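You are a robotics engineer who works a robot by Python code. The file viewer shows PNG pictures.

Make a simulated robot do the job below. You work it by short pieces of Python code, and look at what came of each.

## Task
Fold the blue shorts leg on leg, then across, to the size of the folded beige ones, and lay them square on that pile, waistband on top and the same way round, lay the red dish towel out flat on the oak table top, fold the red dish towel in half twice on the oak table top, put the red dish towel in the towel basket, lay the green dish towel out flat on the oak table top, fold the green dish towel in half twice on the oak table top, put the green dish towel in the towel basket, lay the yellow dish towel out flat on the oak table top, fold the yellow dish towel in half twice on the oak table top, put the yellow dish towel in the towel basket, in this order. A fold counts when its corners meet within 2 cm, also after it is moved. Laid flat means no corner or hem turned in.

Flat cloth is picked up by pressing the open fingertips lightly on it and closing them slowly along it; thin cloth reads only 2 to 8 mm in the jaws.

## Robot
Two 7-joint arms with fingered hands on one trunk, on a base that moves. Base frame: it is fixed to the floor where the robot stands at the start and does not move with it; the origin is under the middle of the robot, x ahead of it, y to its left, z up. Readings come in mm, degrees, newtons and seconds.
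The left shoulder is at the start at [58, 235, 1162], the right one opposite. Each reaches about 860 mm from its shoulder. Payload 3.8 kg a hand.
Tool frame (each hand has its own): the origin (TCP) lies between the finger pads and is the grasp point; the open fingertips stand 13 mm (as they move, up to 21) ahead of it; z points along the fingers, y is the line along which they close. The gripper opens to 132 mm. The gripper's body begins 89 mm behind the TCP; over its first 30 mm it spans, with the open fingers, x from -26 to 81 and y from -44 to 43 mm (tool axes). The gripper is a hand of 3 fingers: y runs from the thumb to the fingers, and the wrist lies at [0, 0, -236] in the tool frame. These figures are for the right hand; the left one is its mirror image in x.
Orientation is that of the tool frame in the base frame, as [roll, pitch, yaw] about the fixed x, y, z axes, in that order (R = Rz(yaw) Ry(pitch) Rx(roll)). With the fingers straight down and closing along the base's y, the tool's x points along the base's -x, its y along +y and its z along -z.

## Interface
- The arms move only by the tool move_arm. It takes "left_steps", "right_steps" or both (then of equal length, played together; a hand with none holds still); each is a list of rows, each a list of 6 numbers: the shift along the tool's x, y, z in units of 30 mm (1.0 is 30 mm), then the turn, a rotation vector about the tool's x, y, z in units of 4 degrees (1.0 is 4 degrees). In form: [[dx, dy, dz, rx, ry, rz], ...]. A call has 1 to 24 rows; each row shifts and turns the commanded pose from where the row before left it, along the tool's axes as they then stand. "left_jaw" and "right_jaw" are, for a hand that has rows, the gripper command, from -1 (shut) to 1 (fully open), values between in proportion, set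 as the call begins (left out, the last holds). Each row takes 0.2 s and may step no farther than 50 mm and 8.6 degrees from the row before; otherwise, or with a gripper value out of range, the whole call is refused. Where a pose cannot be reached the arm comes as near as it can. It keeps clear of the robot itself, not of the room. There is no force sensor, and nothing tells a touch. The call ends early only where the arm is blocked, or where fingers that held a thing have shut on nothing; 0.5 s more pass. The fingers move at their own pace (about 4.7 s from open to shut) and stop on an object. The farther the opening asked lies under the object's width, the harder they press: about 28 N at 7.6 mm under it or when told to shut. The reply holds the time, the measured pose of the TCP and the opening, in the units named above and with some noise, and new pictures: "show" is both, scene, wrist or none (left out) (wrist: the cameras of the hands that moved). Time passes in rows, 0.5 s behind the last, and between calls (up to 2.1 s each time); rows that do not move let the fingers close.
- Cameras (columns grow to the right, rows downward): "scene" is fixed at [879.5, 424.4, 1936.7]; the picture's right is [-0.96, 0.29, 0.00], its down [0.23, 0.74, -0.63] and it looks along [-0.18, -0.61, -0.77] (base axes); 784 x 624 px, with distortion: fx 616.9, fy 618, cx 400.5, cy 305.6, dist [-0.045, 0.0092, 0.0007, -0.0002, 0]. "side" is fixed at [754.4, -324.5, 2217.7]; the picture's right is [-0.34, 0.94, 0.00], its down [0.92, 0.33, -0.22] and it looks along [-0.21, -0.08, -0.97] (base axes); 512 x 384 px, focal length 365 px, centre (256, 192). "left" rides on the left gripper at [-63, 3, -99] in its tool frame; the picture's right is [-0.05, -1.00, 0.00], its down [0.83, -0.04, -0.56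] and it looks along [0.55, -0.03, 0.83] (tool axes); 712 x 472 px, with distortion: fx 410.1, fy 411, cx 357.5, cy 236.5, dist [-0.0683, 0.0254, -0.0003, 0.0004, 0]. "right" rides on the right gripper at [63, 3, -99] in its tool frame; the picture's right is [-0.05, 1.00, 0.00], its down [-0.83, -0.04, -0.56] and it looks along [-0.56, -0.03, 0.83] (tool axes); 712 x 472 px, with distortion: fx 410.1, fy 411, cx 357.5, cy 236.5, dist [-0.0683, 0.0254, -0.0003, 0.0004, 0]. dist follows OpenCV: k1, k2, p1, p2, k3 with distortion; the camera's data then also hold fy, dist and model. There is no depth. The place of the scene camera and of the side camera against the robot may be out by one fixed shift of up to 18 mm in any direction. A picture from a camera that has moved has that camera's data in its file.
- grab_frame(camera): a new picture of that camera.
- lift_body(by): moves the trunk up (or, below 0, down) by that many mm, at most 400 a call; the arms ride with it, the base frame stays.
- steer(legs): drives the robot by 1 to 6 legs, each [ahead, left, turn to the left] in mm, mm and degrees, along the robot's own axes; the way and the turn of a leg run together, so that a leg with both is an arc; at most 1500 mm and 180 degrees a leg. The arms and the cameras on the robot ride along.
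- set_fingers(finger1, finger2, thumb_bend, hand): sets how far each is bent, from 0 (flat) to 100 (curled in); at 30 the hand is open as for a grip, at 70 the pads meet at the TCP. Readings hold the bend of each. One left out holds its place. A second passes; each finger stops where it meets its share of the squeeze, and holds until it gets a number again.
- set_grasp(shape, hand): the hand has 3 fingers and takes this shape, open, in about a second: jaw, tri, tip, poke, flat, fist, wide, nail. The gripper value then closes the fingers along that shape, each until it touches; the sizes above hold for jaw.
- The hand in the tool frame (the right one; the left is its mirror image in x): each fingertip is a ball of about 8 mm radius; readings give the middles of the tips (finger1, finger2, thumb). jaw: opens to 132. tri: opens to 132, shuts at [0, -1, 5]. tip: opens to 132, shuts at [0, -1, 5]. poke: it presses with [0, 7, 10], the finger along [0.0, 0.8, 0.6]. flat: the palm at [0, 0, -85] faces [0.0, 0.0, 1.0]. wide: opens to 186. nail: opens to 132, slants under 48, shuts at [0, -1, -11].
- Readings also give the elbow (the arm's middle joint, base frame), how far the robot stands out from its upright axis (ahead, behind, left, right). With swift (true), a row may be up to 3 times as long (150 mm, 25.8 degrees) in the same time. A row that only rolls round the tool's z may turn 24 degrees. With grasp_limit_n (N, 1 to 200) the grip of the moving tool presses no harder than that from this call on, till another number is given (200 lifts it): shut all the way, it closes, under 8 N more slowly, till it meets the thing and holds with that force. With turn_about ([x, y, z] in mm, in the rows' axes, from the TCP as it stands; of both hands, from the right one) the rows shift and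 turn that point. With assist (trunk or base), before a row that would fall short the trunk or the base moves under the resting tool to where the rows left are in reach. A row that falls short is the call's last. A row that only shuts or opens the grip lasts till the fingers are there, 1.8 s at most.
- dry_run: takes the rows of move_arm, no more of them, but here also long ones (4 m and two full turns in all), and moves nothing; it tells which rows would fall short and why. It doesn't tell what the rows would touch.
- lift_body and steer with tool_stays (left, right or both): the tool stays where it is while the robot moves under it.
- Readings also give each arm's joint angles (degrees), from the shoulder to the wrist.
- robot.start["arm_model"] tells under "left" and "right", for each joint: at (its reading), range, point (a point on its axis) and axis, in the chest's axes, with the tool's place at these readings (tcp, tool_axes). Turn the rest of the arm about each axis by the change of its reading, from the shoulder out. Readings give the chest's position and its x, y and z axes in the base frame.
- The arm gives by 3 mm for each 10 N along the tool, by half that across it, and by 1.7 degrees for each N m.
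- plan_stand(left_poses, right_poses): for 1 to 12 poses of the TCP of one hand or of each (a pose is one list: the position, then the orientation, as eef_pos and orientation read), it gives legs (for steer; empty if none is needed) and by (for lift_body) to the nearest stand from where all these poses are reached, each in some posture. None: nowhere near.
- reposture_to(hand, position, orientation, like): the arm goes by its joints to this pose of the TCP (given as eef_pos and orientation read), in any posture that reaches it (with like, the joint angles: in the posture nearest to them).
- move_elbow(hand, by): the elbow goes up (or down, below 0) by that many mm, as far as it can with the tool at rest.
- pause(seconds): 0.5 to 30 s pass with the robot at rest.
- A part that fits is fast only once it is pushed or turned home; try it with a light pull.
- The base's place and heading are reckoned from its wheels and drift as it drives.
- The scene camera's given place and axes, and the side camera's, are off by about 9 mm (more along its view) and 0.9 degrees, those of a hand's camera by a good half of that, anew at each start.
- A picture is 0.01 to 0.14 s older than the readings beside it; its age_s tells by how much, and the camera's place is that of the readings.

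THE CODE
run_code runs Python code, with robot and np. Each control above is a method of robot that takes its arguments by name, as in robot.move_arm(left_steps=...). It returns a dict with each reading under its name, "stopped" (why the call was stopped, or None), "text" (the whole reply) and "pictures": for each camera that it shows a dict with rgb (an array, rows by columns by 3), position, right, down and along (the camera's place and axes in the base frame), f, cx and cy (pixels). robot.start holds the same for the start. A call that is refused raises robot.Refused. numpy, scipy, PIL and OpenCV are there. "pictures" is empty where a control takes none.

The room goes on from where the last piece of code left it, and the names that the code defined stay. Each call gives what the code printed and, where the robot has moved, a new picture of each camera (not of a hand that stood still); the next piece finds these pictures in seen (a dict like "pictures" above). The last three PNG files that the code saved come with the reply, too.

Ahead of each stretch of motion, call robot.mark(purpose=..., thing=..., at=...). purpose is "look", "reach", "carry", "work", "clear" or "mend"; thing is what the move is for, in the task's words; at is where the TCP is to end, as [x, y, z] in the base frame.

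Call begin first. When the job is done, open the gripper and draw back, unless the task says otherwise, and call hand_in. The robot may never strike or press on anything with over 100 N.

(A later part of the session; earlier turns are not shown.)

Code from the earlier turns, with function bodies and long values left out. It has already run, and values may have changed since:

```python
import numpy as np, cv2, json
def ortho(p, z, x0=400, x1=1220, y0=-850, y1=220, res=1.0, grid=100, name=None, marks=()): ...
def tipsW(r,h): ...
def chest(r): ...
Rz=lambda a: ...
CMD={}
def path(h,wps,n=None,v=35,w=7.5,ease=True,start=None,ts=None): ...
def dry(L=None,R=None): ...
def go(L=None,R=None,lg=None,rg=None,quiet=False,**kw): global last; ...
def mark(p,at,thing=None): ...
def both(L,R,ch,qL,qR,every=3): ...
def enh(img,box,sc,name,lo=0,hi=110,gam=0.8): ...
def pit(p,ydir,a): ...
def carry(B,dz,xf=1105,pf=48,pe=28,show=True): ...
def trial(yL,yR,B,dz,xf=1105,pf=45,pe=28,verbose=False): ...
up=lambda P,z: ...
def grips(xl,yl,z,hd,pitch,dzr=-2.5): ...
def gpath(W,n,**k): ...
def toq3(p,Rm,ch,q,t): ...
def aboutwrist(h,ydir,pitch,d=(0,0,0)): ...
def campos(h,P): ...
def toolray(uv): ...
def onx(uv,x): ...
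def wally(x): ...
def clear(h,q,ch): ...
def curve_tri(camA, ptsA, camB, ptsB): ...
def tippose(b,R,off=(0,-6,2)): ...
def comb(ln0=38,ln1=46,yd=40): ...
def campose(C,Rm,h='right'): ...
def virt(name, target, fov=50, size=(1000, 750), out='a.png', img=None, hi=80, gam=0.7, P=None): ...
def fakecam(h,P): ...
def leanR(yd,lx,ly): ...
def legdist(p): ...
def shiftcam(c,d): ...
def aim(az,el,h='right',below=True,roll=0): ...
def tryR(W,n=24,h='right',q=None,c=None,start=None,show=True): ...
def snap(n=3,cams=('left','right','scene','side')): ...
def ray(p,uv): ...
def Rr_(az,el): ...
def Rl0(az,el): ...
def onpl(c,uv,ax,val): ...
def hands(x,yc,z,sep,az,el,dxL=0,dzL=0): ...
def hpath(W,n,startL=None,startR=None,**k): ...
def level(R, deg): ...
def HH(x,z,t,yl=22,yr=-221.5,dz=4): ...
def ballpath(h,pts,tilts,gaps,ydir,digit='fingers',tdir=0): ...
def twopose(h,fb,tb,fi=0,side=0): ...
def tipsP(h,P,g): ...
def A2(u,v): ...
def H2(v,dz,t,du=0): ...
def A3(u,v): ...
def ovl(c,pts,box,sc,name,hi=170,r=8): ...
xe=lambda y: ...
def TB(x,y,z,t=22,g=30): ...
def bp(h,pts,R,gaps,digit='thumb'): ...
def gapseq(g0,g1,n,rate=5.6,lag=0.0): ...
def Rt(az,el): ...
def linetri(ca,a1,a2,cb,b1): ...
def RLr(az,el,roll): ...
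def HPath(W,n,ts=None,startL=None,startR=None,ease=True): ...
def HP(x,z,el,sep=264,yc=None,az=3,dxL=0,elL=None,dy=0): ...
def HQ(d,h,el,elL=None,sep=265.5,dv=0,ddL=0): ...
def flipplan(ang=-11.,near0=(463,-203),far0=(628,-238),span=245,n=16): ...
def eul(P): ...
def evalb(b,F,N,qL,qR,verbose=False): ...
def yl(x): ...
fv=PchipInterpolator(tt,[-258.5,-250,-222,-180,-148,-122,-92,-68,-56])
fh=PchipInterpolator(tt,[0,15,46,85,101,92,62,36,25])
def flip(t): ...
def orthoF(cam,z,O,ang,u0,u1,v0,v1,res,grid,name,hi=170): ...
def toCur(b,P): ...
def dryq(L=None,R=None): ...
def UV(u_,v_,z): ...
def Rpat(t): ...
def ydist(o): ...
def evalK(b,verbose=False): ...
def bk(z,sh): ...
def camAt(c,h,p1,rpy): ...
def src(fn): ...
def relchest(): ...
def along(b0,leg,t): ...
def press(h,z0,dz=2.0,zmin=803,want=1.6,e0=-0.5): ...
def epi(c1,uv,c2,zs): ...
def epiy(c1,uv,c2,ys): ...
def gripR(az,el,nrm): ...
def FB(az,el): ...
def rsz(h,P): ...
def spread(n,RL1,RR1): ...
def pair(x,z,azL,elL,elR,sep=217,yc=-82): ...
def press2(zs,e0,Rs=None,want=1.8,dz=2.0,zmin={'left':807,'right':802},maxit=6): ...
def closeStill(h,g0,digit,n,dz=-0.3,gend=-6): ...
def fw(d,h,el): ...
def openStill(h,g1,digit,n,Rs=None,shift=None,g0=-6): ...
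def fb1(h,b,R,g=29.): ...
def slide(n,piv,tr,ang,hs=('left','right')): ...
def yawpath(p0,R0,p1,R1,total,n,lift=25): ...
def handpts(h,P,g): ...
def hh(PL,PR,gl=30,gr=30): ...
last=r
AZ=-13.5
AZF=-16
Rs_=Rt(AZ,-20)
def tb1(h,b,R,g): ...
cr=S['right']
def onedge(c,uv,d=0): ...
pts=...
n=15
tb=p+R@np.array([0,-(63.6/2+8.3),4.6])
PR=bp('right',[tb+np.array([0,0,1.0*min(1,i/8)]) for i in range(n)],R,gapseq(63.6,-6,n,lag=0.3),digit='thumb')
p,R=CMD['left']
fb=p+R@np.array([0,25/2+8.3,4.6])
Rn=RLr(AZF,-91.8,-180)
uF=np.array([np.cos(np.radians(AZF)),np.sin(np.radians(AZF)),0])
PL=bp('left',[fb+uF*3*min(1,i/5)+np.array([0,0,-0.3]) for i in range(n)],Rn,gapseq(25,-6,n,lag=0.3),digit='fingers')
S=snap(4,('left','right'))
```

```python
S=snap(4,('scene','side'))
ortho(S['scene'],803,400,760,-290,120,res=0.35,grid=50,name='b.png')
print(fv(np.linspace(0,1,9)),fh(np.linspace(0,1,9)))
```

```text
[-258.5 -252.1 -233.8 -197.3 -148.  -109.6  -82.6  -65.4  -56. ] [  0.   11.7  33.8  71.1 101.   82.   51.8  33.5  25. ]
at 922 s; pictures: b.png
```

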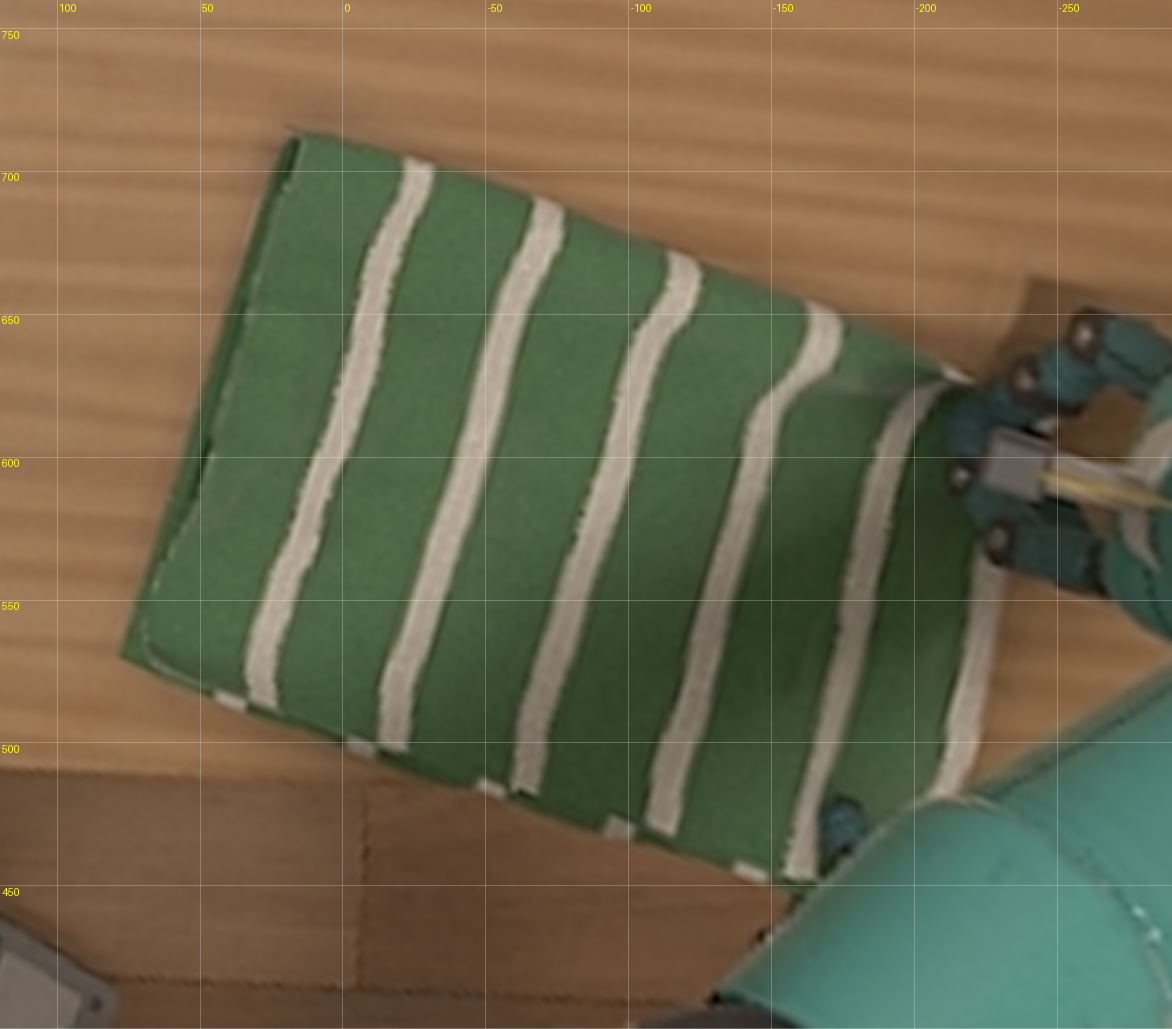

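```python
A0=np.array([530,77,0.]); ANG=-18.5
uu=np.array([np.cos(np.radians(ANG)),np.sin(np.radians(ANG)),0]); vv=np.array([-uu[1],uu[0],0])
def mkflip(uN1=3.,uF1=2.,vend=-56.,azN1=None):
    pN,RN=CMD['right']; pF,RF_=CMD['left']
    uN,vN=(pN-A0)@uu,(pN-A0)@vv; uF,vF=(pF-A0)@uu,(pF-A0)@vv
    print('near',round(uN,1),round(vN,1),'far',round(uF,1),round(vF,1))
    def fl2(t):
        s=(float(fv(t))+258.5)/202.5; h=float(fh(t))
        N=A0+uu*(uN+uN1*t)+vv*(vN+(vend-vN)*s); N[2]=pN[2]+min(1,t*12)*3+h+(802-pN[2]-3)*t
        F=A0+uu*(uF+uF1*t)+vv*(vF+(vend-vF)*s); F[2]=pF[2]+min(1,t*12)*2+0.93*h+(811-pF[2]-2)*t
        RNt=Rt(AZ+(ANG+2-AZ)*t,-20-28*t)@Rz(-172*t)
        RFt=RLr(AZF+(ANG-AZF)*t,-91.8+1.8*min(1,4*t),-180+178*t)
        return (F,RFt),(N,RNt)
    return fl2
fl2=mkflip()
ts=np.arange(1,25)/24
PL=[fl2(t)[0] for t in ts]; PR=[fl2(t)[1] for t in ts]
ch=chest(last); qL=np.array(last['left_joint angles']); qR=np.array(last['right_joint angles'])
both(PL,PR,ch,qL,qR,3); print(hh(PL,PR,0,0)); print(rsz('left',PL),rsz('right',PR)); dry(PL,PR)
```

```text
near 17.2 -265.7 far 174.6 -261.2
0 L 0 [ 613. -225.  818.] [ 107.   24. -103.   49.  -68.   70.   48.] R 0 [ 462. -180.  800.] [  89.   25. -116.  118.  -11.  -97.  118.] elR [ 258. -379. 1048.] d 301
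3 L 0 [ 616. -216.  832.] [ 108.   27. -101.   54.  -70.   70.   28.] R 0 [ 466. -171.  817.] [  98.   23. -118.  120.    0.  -96.  102.] elR [ 283. -359. 1091.] d 298
6 L 0 [ 624. -193.  856.] [ 109.   34. -100.   62.  -72.   71.    7.] R 0 [ 474. -147.  844.] [ 108.   19. -117.  121.   14.  -94.   85.] elR [ 305. -326. 1143.] d 294
9 L 0 [ 638. -152.  893.] [111.  43. -98.  70. -73.  74. -15.] R 0 [ 489. -105.  884.] [ 120.   14. -113.  120.   30.  -88.   66.] elR [ 317. -279. 1204.] d 289
12 L 0 [ 654. -107.  905.] [110.  51. -96.  76. -74.  75. -40.] R 0 [505. -58. 898.] [ 128.    7. -110.  112.   42.  -80.   44.] elR [ 318. -226. 1239.] d 283
15 L 0 [665. -73. 878.] [106.  55. -96.  79. -77.  72. -64.] R 0 [516. -25. 871.] [ 131.   -1. -113.  103.   49.  -72.   23.] elR [ 318. -180. 1236.] d 280
18 L 0 [673. -51. 853.] [102.  57. -95.  80. -79.  70. -88.] R 0 [524.  -2. 846.] [ 133.   -7. -116.   95.   55.  -65.    1.] elR [ 315. -146. 1230.] d 276
21 L 0 [678. -37. 839.] [ 100.   58.  -95.   80.  -80.   69. -112.] R 0 [529.  12. 831.] [ 135.  -10. -117.   89.   62.  -59.  -23.] elR [ 311. -126. 1229.] d 268
23 L 0 [680. -32. 834.] [  99.   58.  -94.   80.  -81.   69. -127.] R 0 [531.  17. 827.] [ 136.  -11. -118.   87.   66.  -55.  -40.] elR [ 308. -117. 1231.] d 260
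[73, 73, 75, 77, 81, 85, 91, 97, 101, 105, 109, 113, 115, 116, 118, 115, 107, 100, 93, 87, 82, 79, 76, 74]
([3, 5, 5, 6, 9, 12, 13, 16, 20, 20, 20, 18, 15, 14, 15, 15, 13, 11, 10, 8, 6, 5, 4, 3], [7.5, 7.5, 7.5, 7.5, 7.5, 7.5, 7.5, 7.5, 7.5, 7.5, 7.5, 7.5, 7.5, 7.5, 7.5, 7.5, 7.5, 7.5, 7.5, 7.5, 7.5, 7.5, 7.5, 7.5]) ([4, 6, 6, 7, 10, 13, 14, 17, 22, 21, 21, 18, 15, 15, 15, 16, 13, 12, 10, 9, 6, 5, 4, 3], [7.2, 7.2, 7.2, 7.2, 7.2, 7.2, 7.2, 7.2, 7.2, 7.2, 7.2, 7.2, 7.2, 7.2, 7.2, 7.2, 7.2, 7.2, 7.2, 7.2, 7.2, 7.2, 7.2, 7.2])
every row is in reach
at 922 s; pictures: scene, side
```

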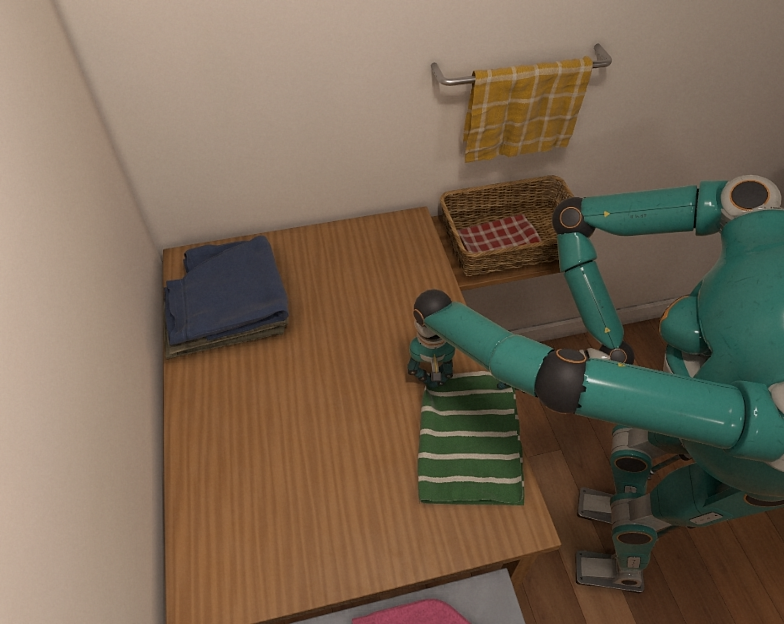

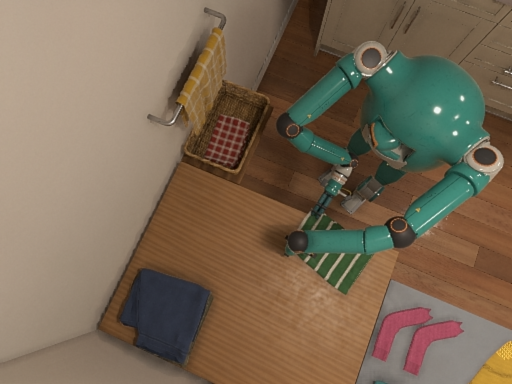

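```python
mark('work',(605,-8,830))
r=go(PL[:6],PR[:6])
print(last['left_fingertips'],last['right_fingertips'])
```

```text
t 924.1 stopped None base [68.7, 24.0, -28.8] chest [78.5, 18.5, 1146.4] trunk [-441.0, 40.0]
  left [620.3, -202.1, 847.0] [180.0, 0.0, -151.1] gap 0.0 q [ 109.   32. -100.   60.  -72.   70.   15.] el [ 525.   66. 1174.]
  right [470.7, -155.5, 833.9] [124.8, 37.8, 98.9] gap 0.0 q [ 105.   20. -118.  121.    9.  -95.   91.] el [ 301. -336. 1126.]
  err left [-0.8  0.4  0.3] [0. 0. 0.] gap 0.0 tipz [842.8 841.8 841.7]
  err right [-0.2  0.9  0.3] [-0.4 -0.1  0.2] gap 0.0 tipz [827.9 842.5 828.3]
[[-12.1, 1.2, 4.2], [11.9, 4.2, 5.2], [0.1, -7.6, 5.3]] [[12.7, 7.0, 6.2], [-12.4, 5.9, 6.2], [-0.4, -6.1, 4.2]]
at 924 s; pictures: scene, right, left, side
```

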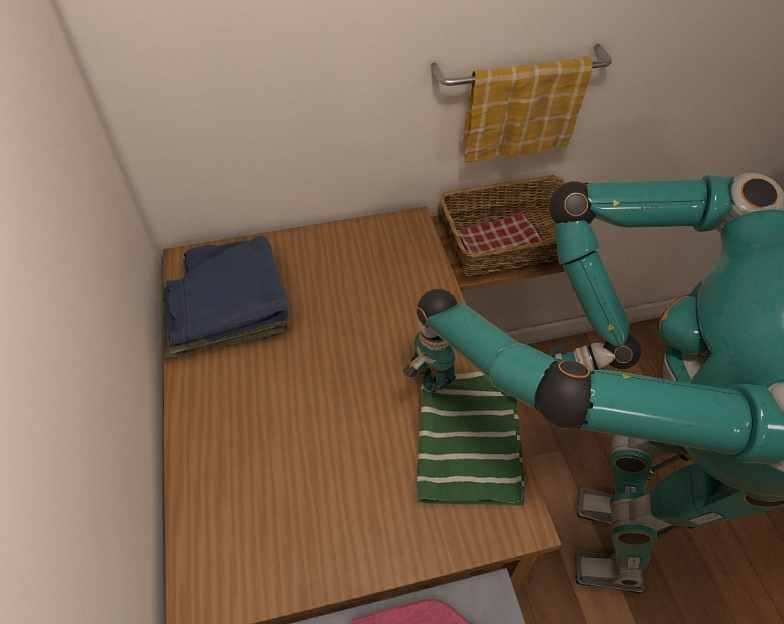

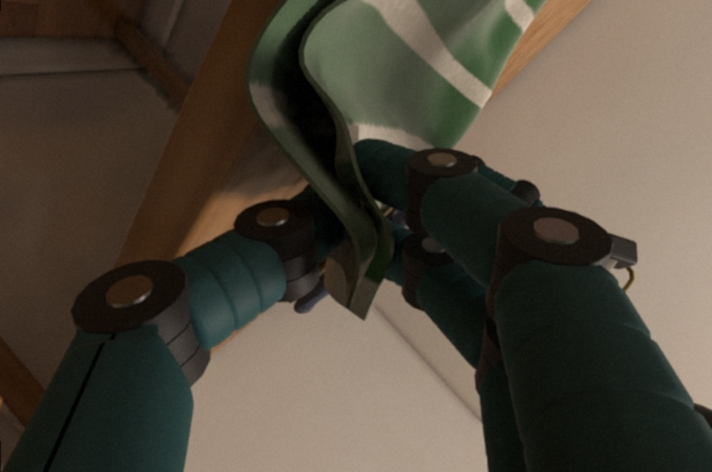

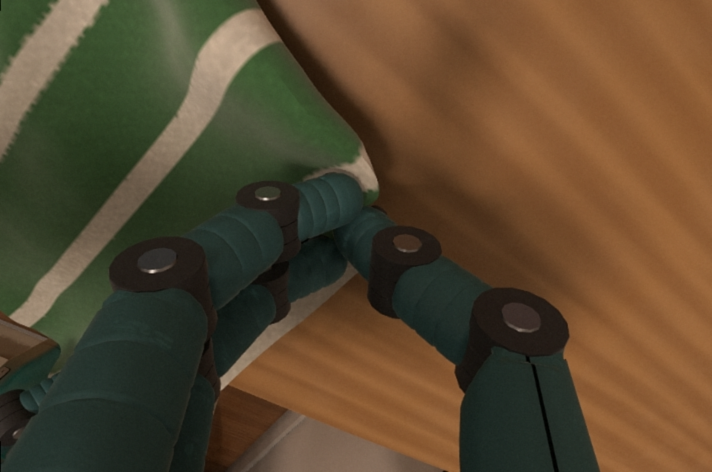

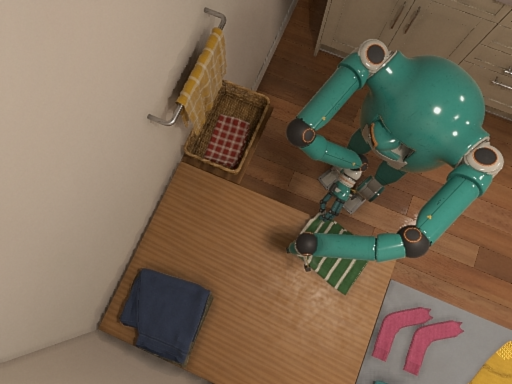

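```python
r=go(PL[6:16],PR[6:16])
print(last['left_fingertips'],last['right_fingertips'])
S=snap(3,('scene','side'))
enh(S['scene']['rgb'],(385,360,560,520),6,'a.png',lo=0,hi=170,gam=0.8)
enh(S['side']['rgb'],(275,195,385,305),9,'b.png',lo=0,hi=190,gam=0.8)
```

```text
t 926.7 stopped None base [68.7, 24.0, -28.8] chest [78.4, 18.7, 1146.7] trunk [-441.0, 40.0]
  left [664.1, -72.7, 878.7] [-179.8, -0.1, 133.6] gap 0.0 q [106.  55. -96.  79. -77.  73. -64.] el [ 553.  192. 1198.]
  right [516.9, -24.1, 871.0] [-152.3, 45.2, -159.0] gap 0.0 q [ 131.   -1. -112.  103.   49.  -73.   23.] el [ 320. -181. 1234.]
  err left [-1.1  0.7  0.5] [-0.1  0.2 -0.1] gap 0.0 tipz [874.5 873.5 874.1]
  err right [ 0.6  0.5 -0.2] [-0.1 -0.   0.1] gap 0.0 tipz [855.9 875.1 870.7]
[[-12.1, 1.2, 4.2], [11.9, 4.2, 5.2], [0.0, -7.4, 4.6]] [[11.9, 5.8, 7.6], [-12.7, 4.4, 5.5], [-0.4, -6.1, 4.2]]
at 927 s; pictures: scene, right, left, side, a.png, b.png
```

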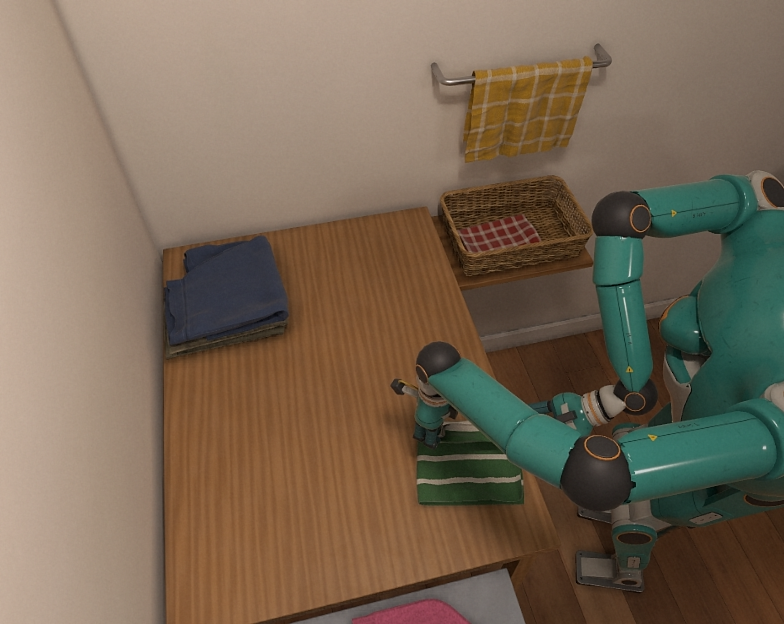

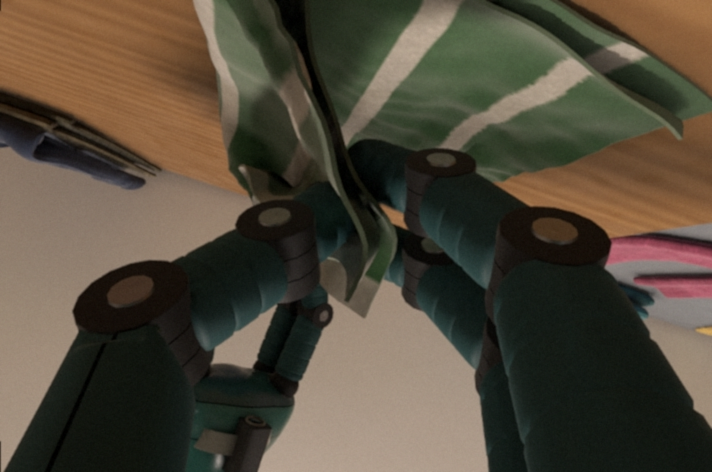

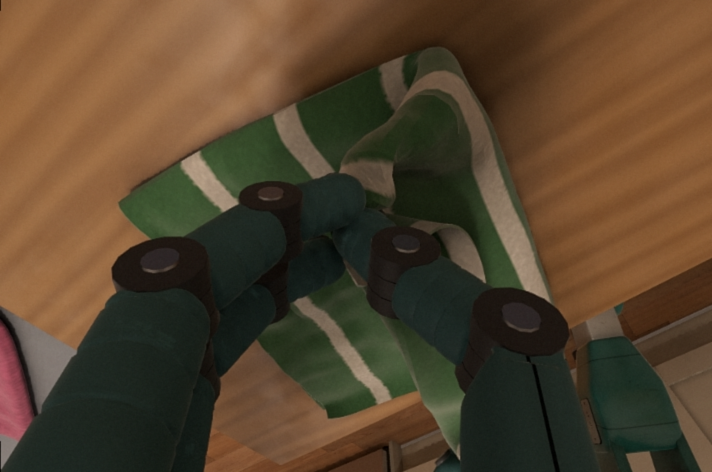

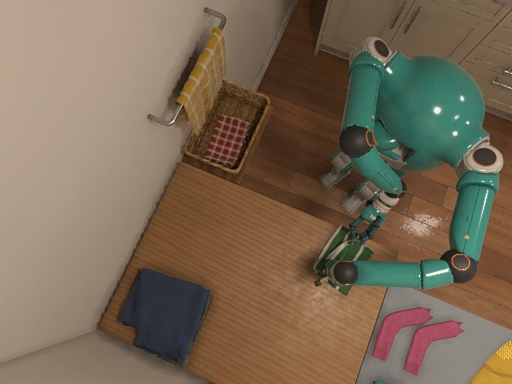

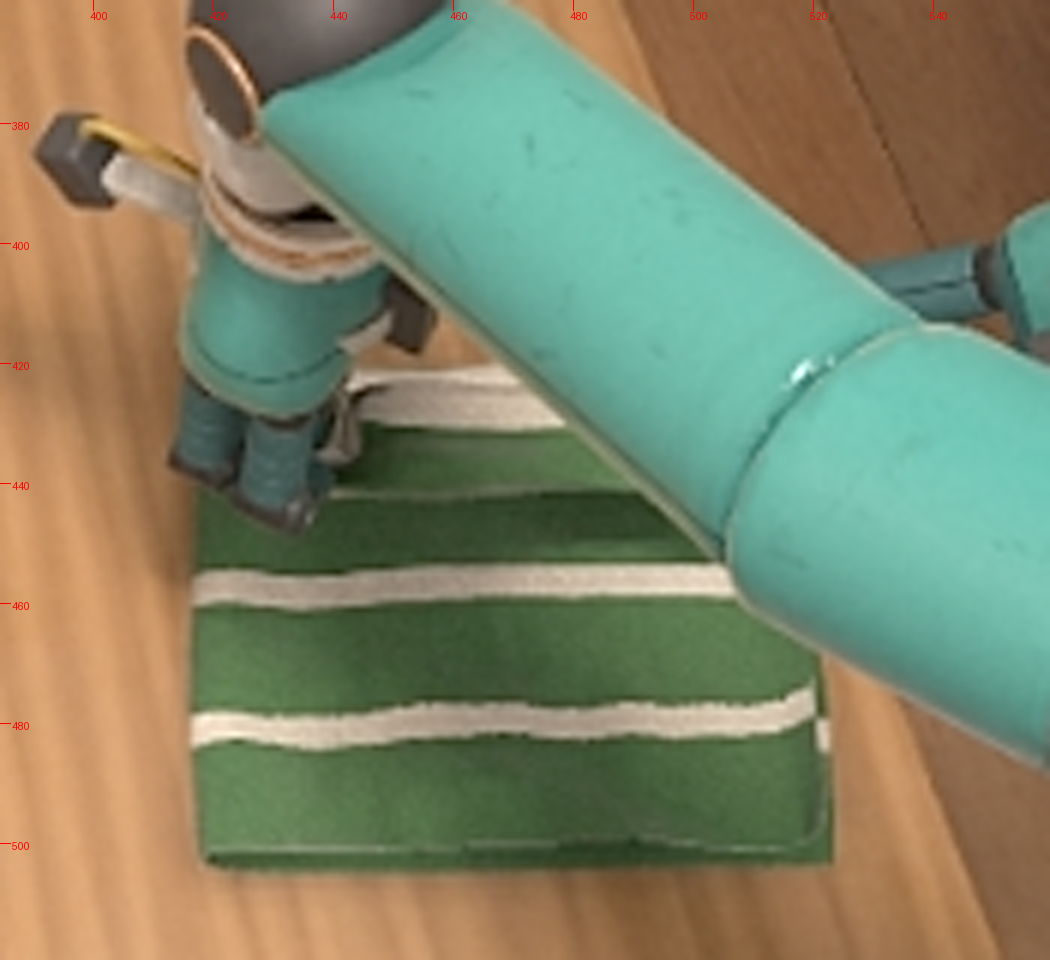

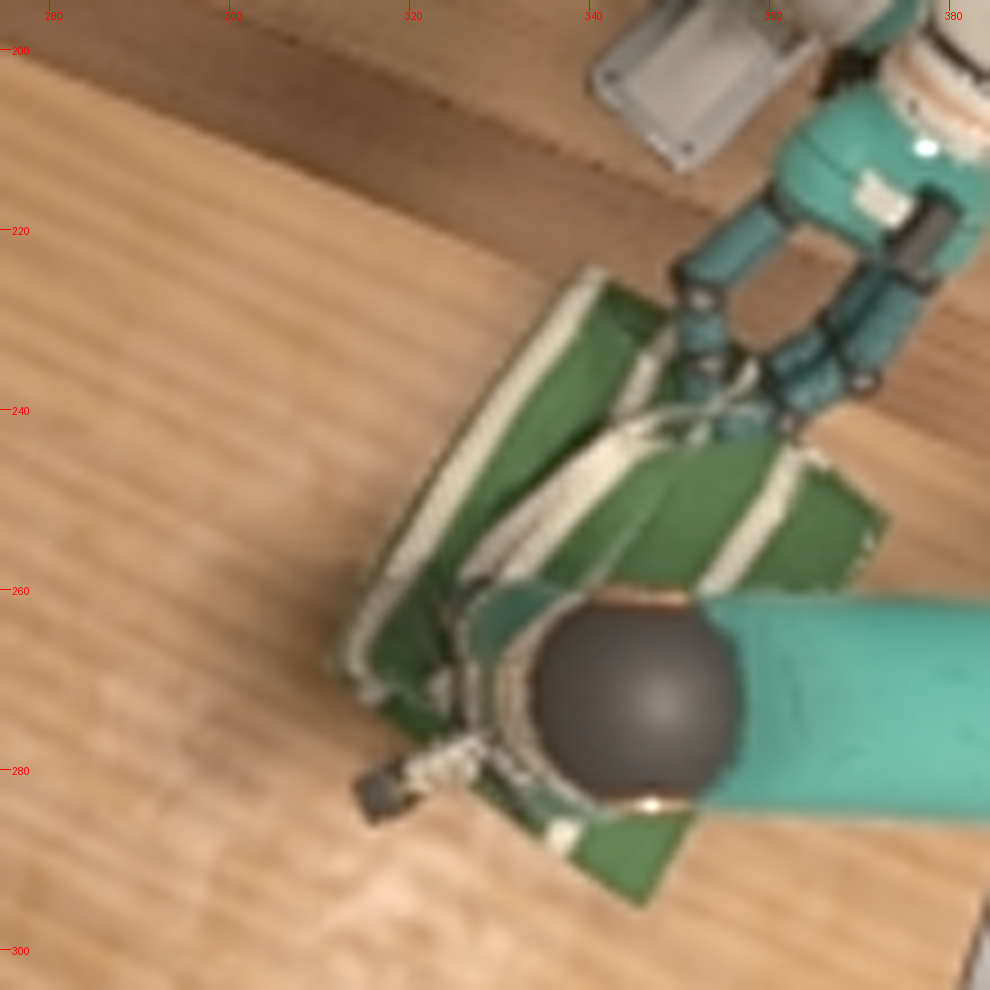

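```python
r=go(PL[16:],PR[16:])
print(last['left_fingertips'],last['right_fingertips'])
S=snap(4,('scene','side','left','right'))
orthoF(S['side'],806,A0,ANG,-50,250,-210,60,0.27,20,'a.png',190)
orthoF(S['scene'],806,A0,ANG,-50,250,-210,60,0.27,20,'b.png',170)
orthoF(S['left'],812,A0,ANG,-30,230,-200,30,0.23,20,'c.png',130)
```

```text
t 929.2 stopped None base [68.7, 24.0, -28.8] chest [78.6, 18.1, 1145.9] trunk [-441.0, 40.0]
  left [679.2, -31.8, 834.8] [179.9, 0.1, 73.5] gap 0.0 q [ 100.   59.  -95.   80.  -81.   69. -127.] el [ 555.  221. 1173.]
  right [531.3, 18.6, 826.5] [-138.2, 5.4, -112.4] gap 0.0 q [ 136.  -12. -118.   87.   66.  -55.  -39.] el [ 309. -116. 1230.]
  err left [-0.5  0.3  0.5] [-0.1 -0.1  0. ] gap 0.0 tipz [833.3 830.1 830.6]
  err right [-0.1  1.1 -0.5] [ 0.  -0.1  0.1] gap 0.0 tipz [815.9 819.  827.5]
[[-12.2, -8.1, 1.5], [11.8, 5.6, 4.7], [0.0, -5.4, 4.2]] [[11.9, 5.8, 7.6], [-12.1, 6.0, 6.3], [-0.4, -6.1, 4.2]]
at 929 s; pictures: scene, right, left, side, a.png, b.png, c.png
```

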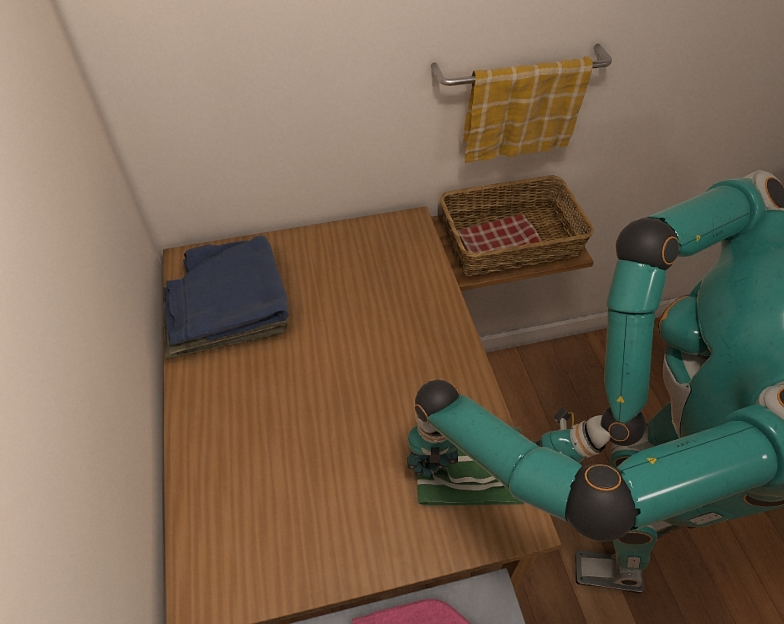

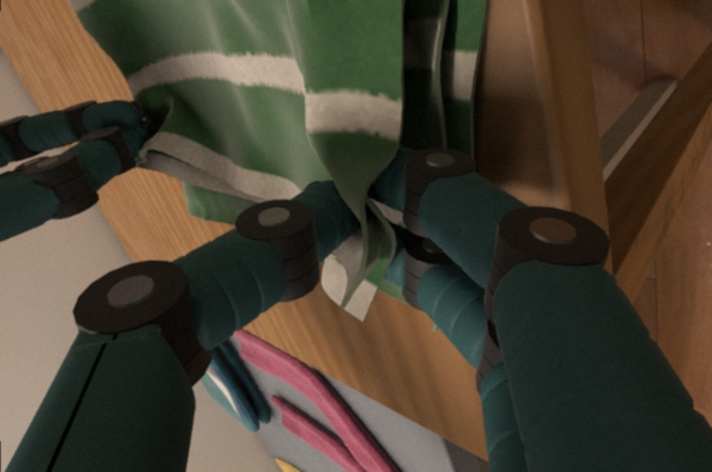

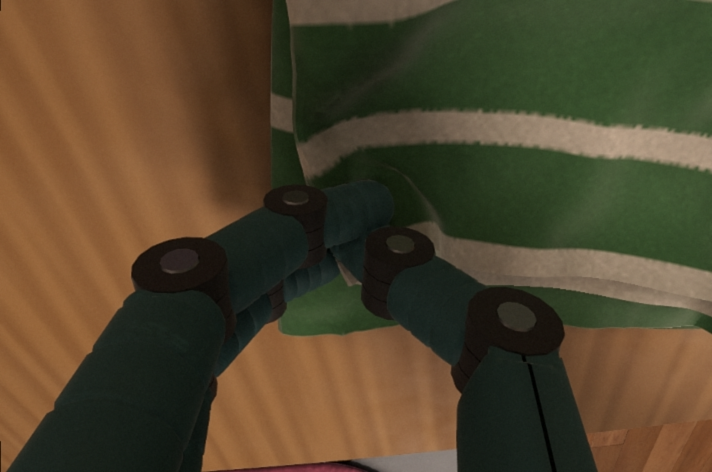

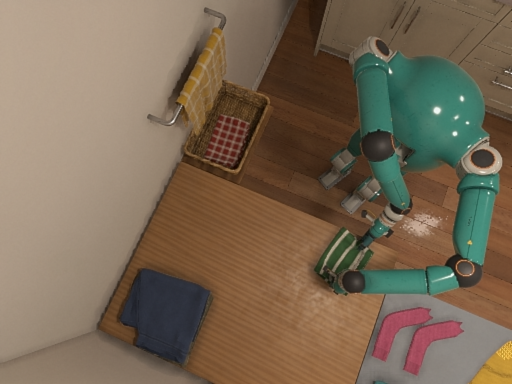

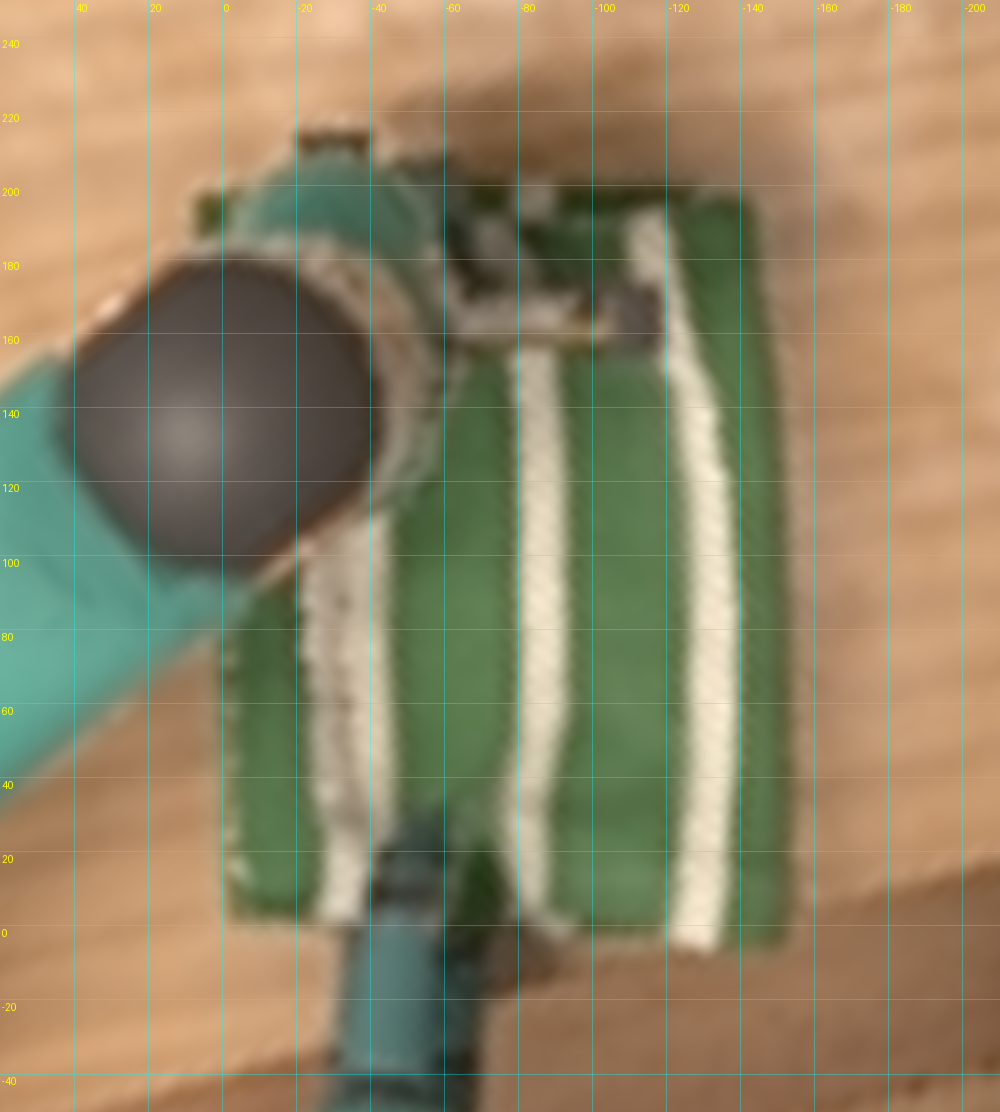

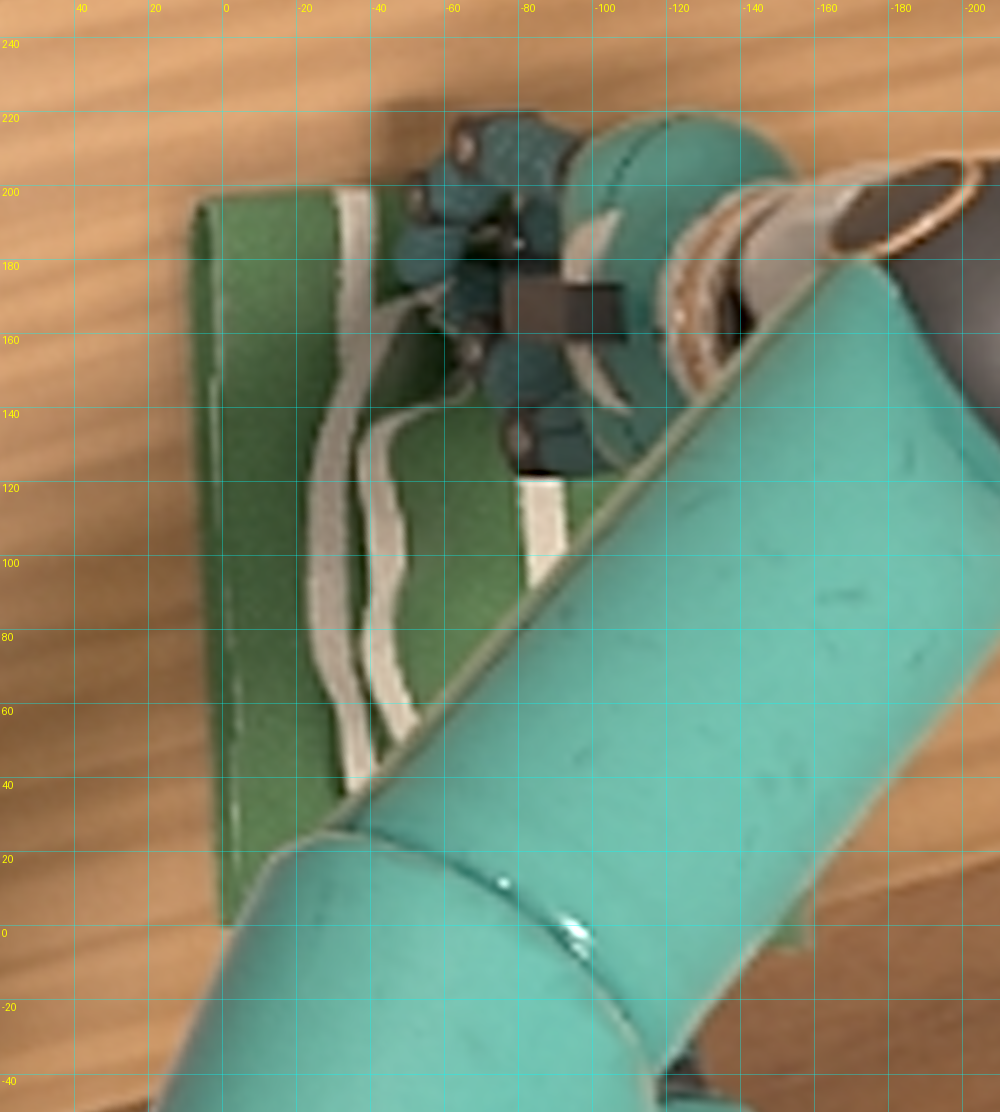

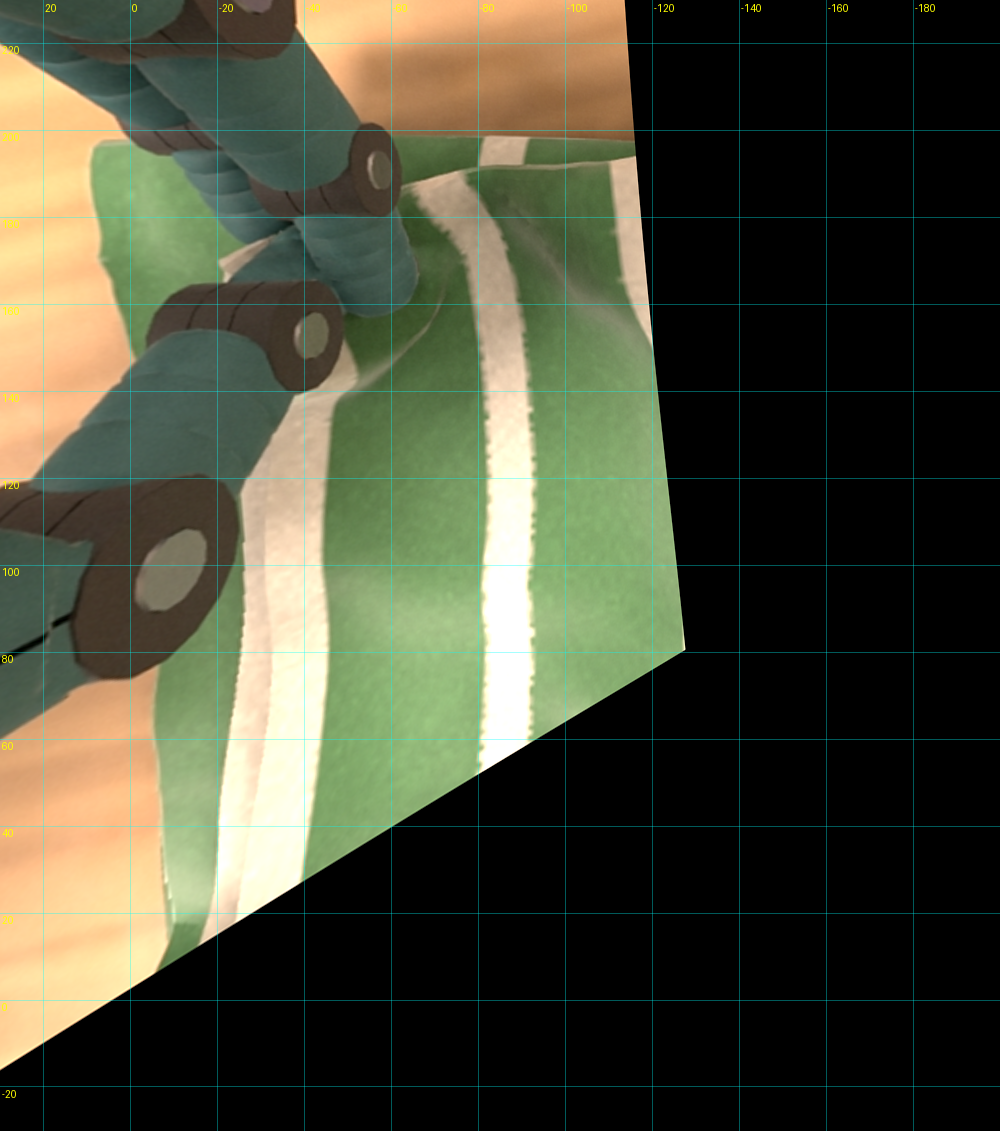

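```python
pl,Rl=CMD['left']; pr,Rr=CMD['right']
PL=path('left',[(pl+vv*28+uu*3+np.array([0,0,-5]),Rl)],n=4); PR=path('right',[(pr+vv*23+uu*1+np.array([0,0,-2]),Rr)],n=4)
dry(PL,PR)
r=go(PL,PR)
print(last['left_fingertips'],last['right_fingertips'])
S=snap(4,('scene','side','left','right'))
orthoF(S['side'],806,A0,ANG,-50,250,-210,60,0.27,20,'a.png',190)
orthoF(S['scene'],806,A0,ANG,-50,250,-210,60,0.27,20,'b.png',170)
enh(S['right']['rgb'],(200,0,560,360),3,'c.png',lo=0,hi=130,gam=0.7)
```

```text
every row is in reach
t 930.4 stopped None base [68.7, 24.0, -28.8] chest [78.6, 18.1, 1146.1] trunk [-441.0, 40.0]
  left [690.5, -6.5, 828.9] [-180.0, 0.2, 73.6] gap 0.0 q [  98.   62.  -95.   80.  -81.   68. -130.] el [ 553.  238. 1171.]
  right [539.4, 39.5, 824.4] [-138.2, 5.4, -112.5] gap 0.0 q [ 133.  -14. -116.   81.   67.  -58.  -44.] el [ 311. -113. 1211.]
  err left [-0.9  0.  -0.4] [-0.2  0.1  0.1] gap 0.0 tipz [827.4 824.2 824.7]
  err right [-0.3  0.5 -0.6] [ 0.  -0.1 -0. ] gap 0.0 tipz [813.8 816.9 825.4]
[[-12.2, -8.1, 1.5], [11.8, 5.6, 4.7], [0.0, -5.4, 4.2]] [[11.9, 5.8, 7.6], [-12.1, 6.0, 6.3], [-0.4, -6.1, 4.2]]
at 930 s; pictures: scene, right, left, side, a.png, b.png, c.png
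```

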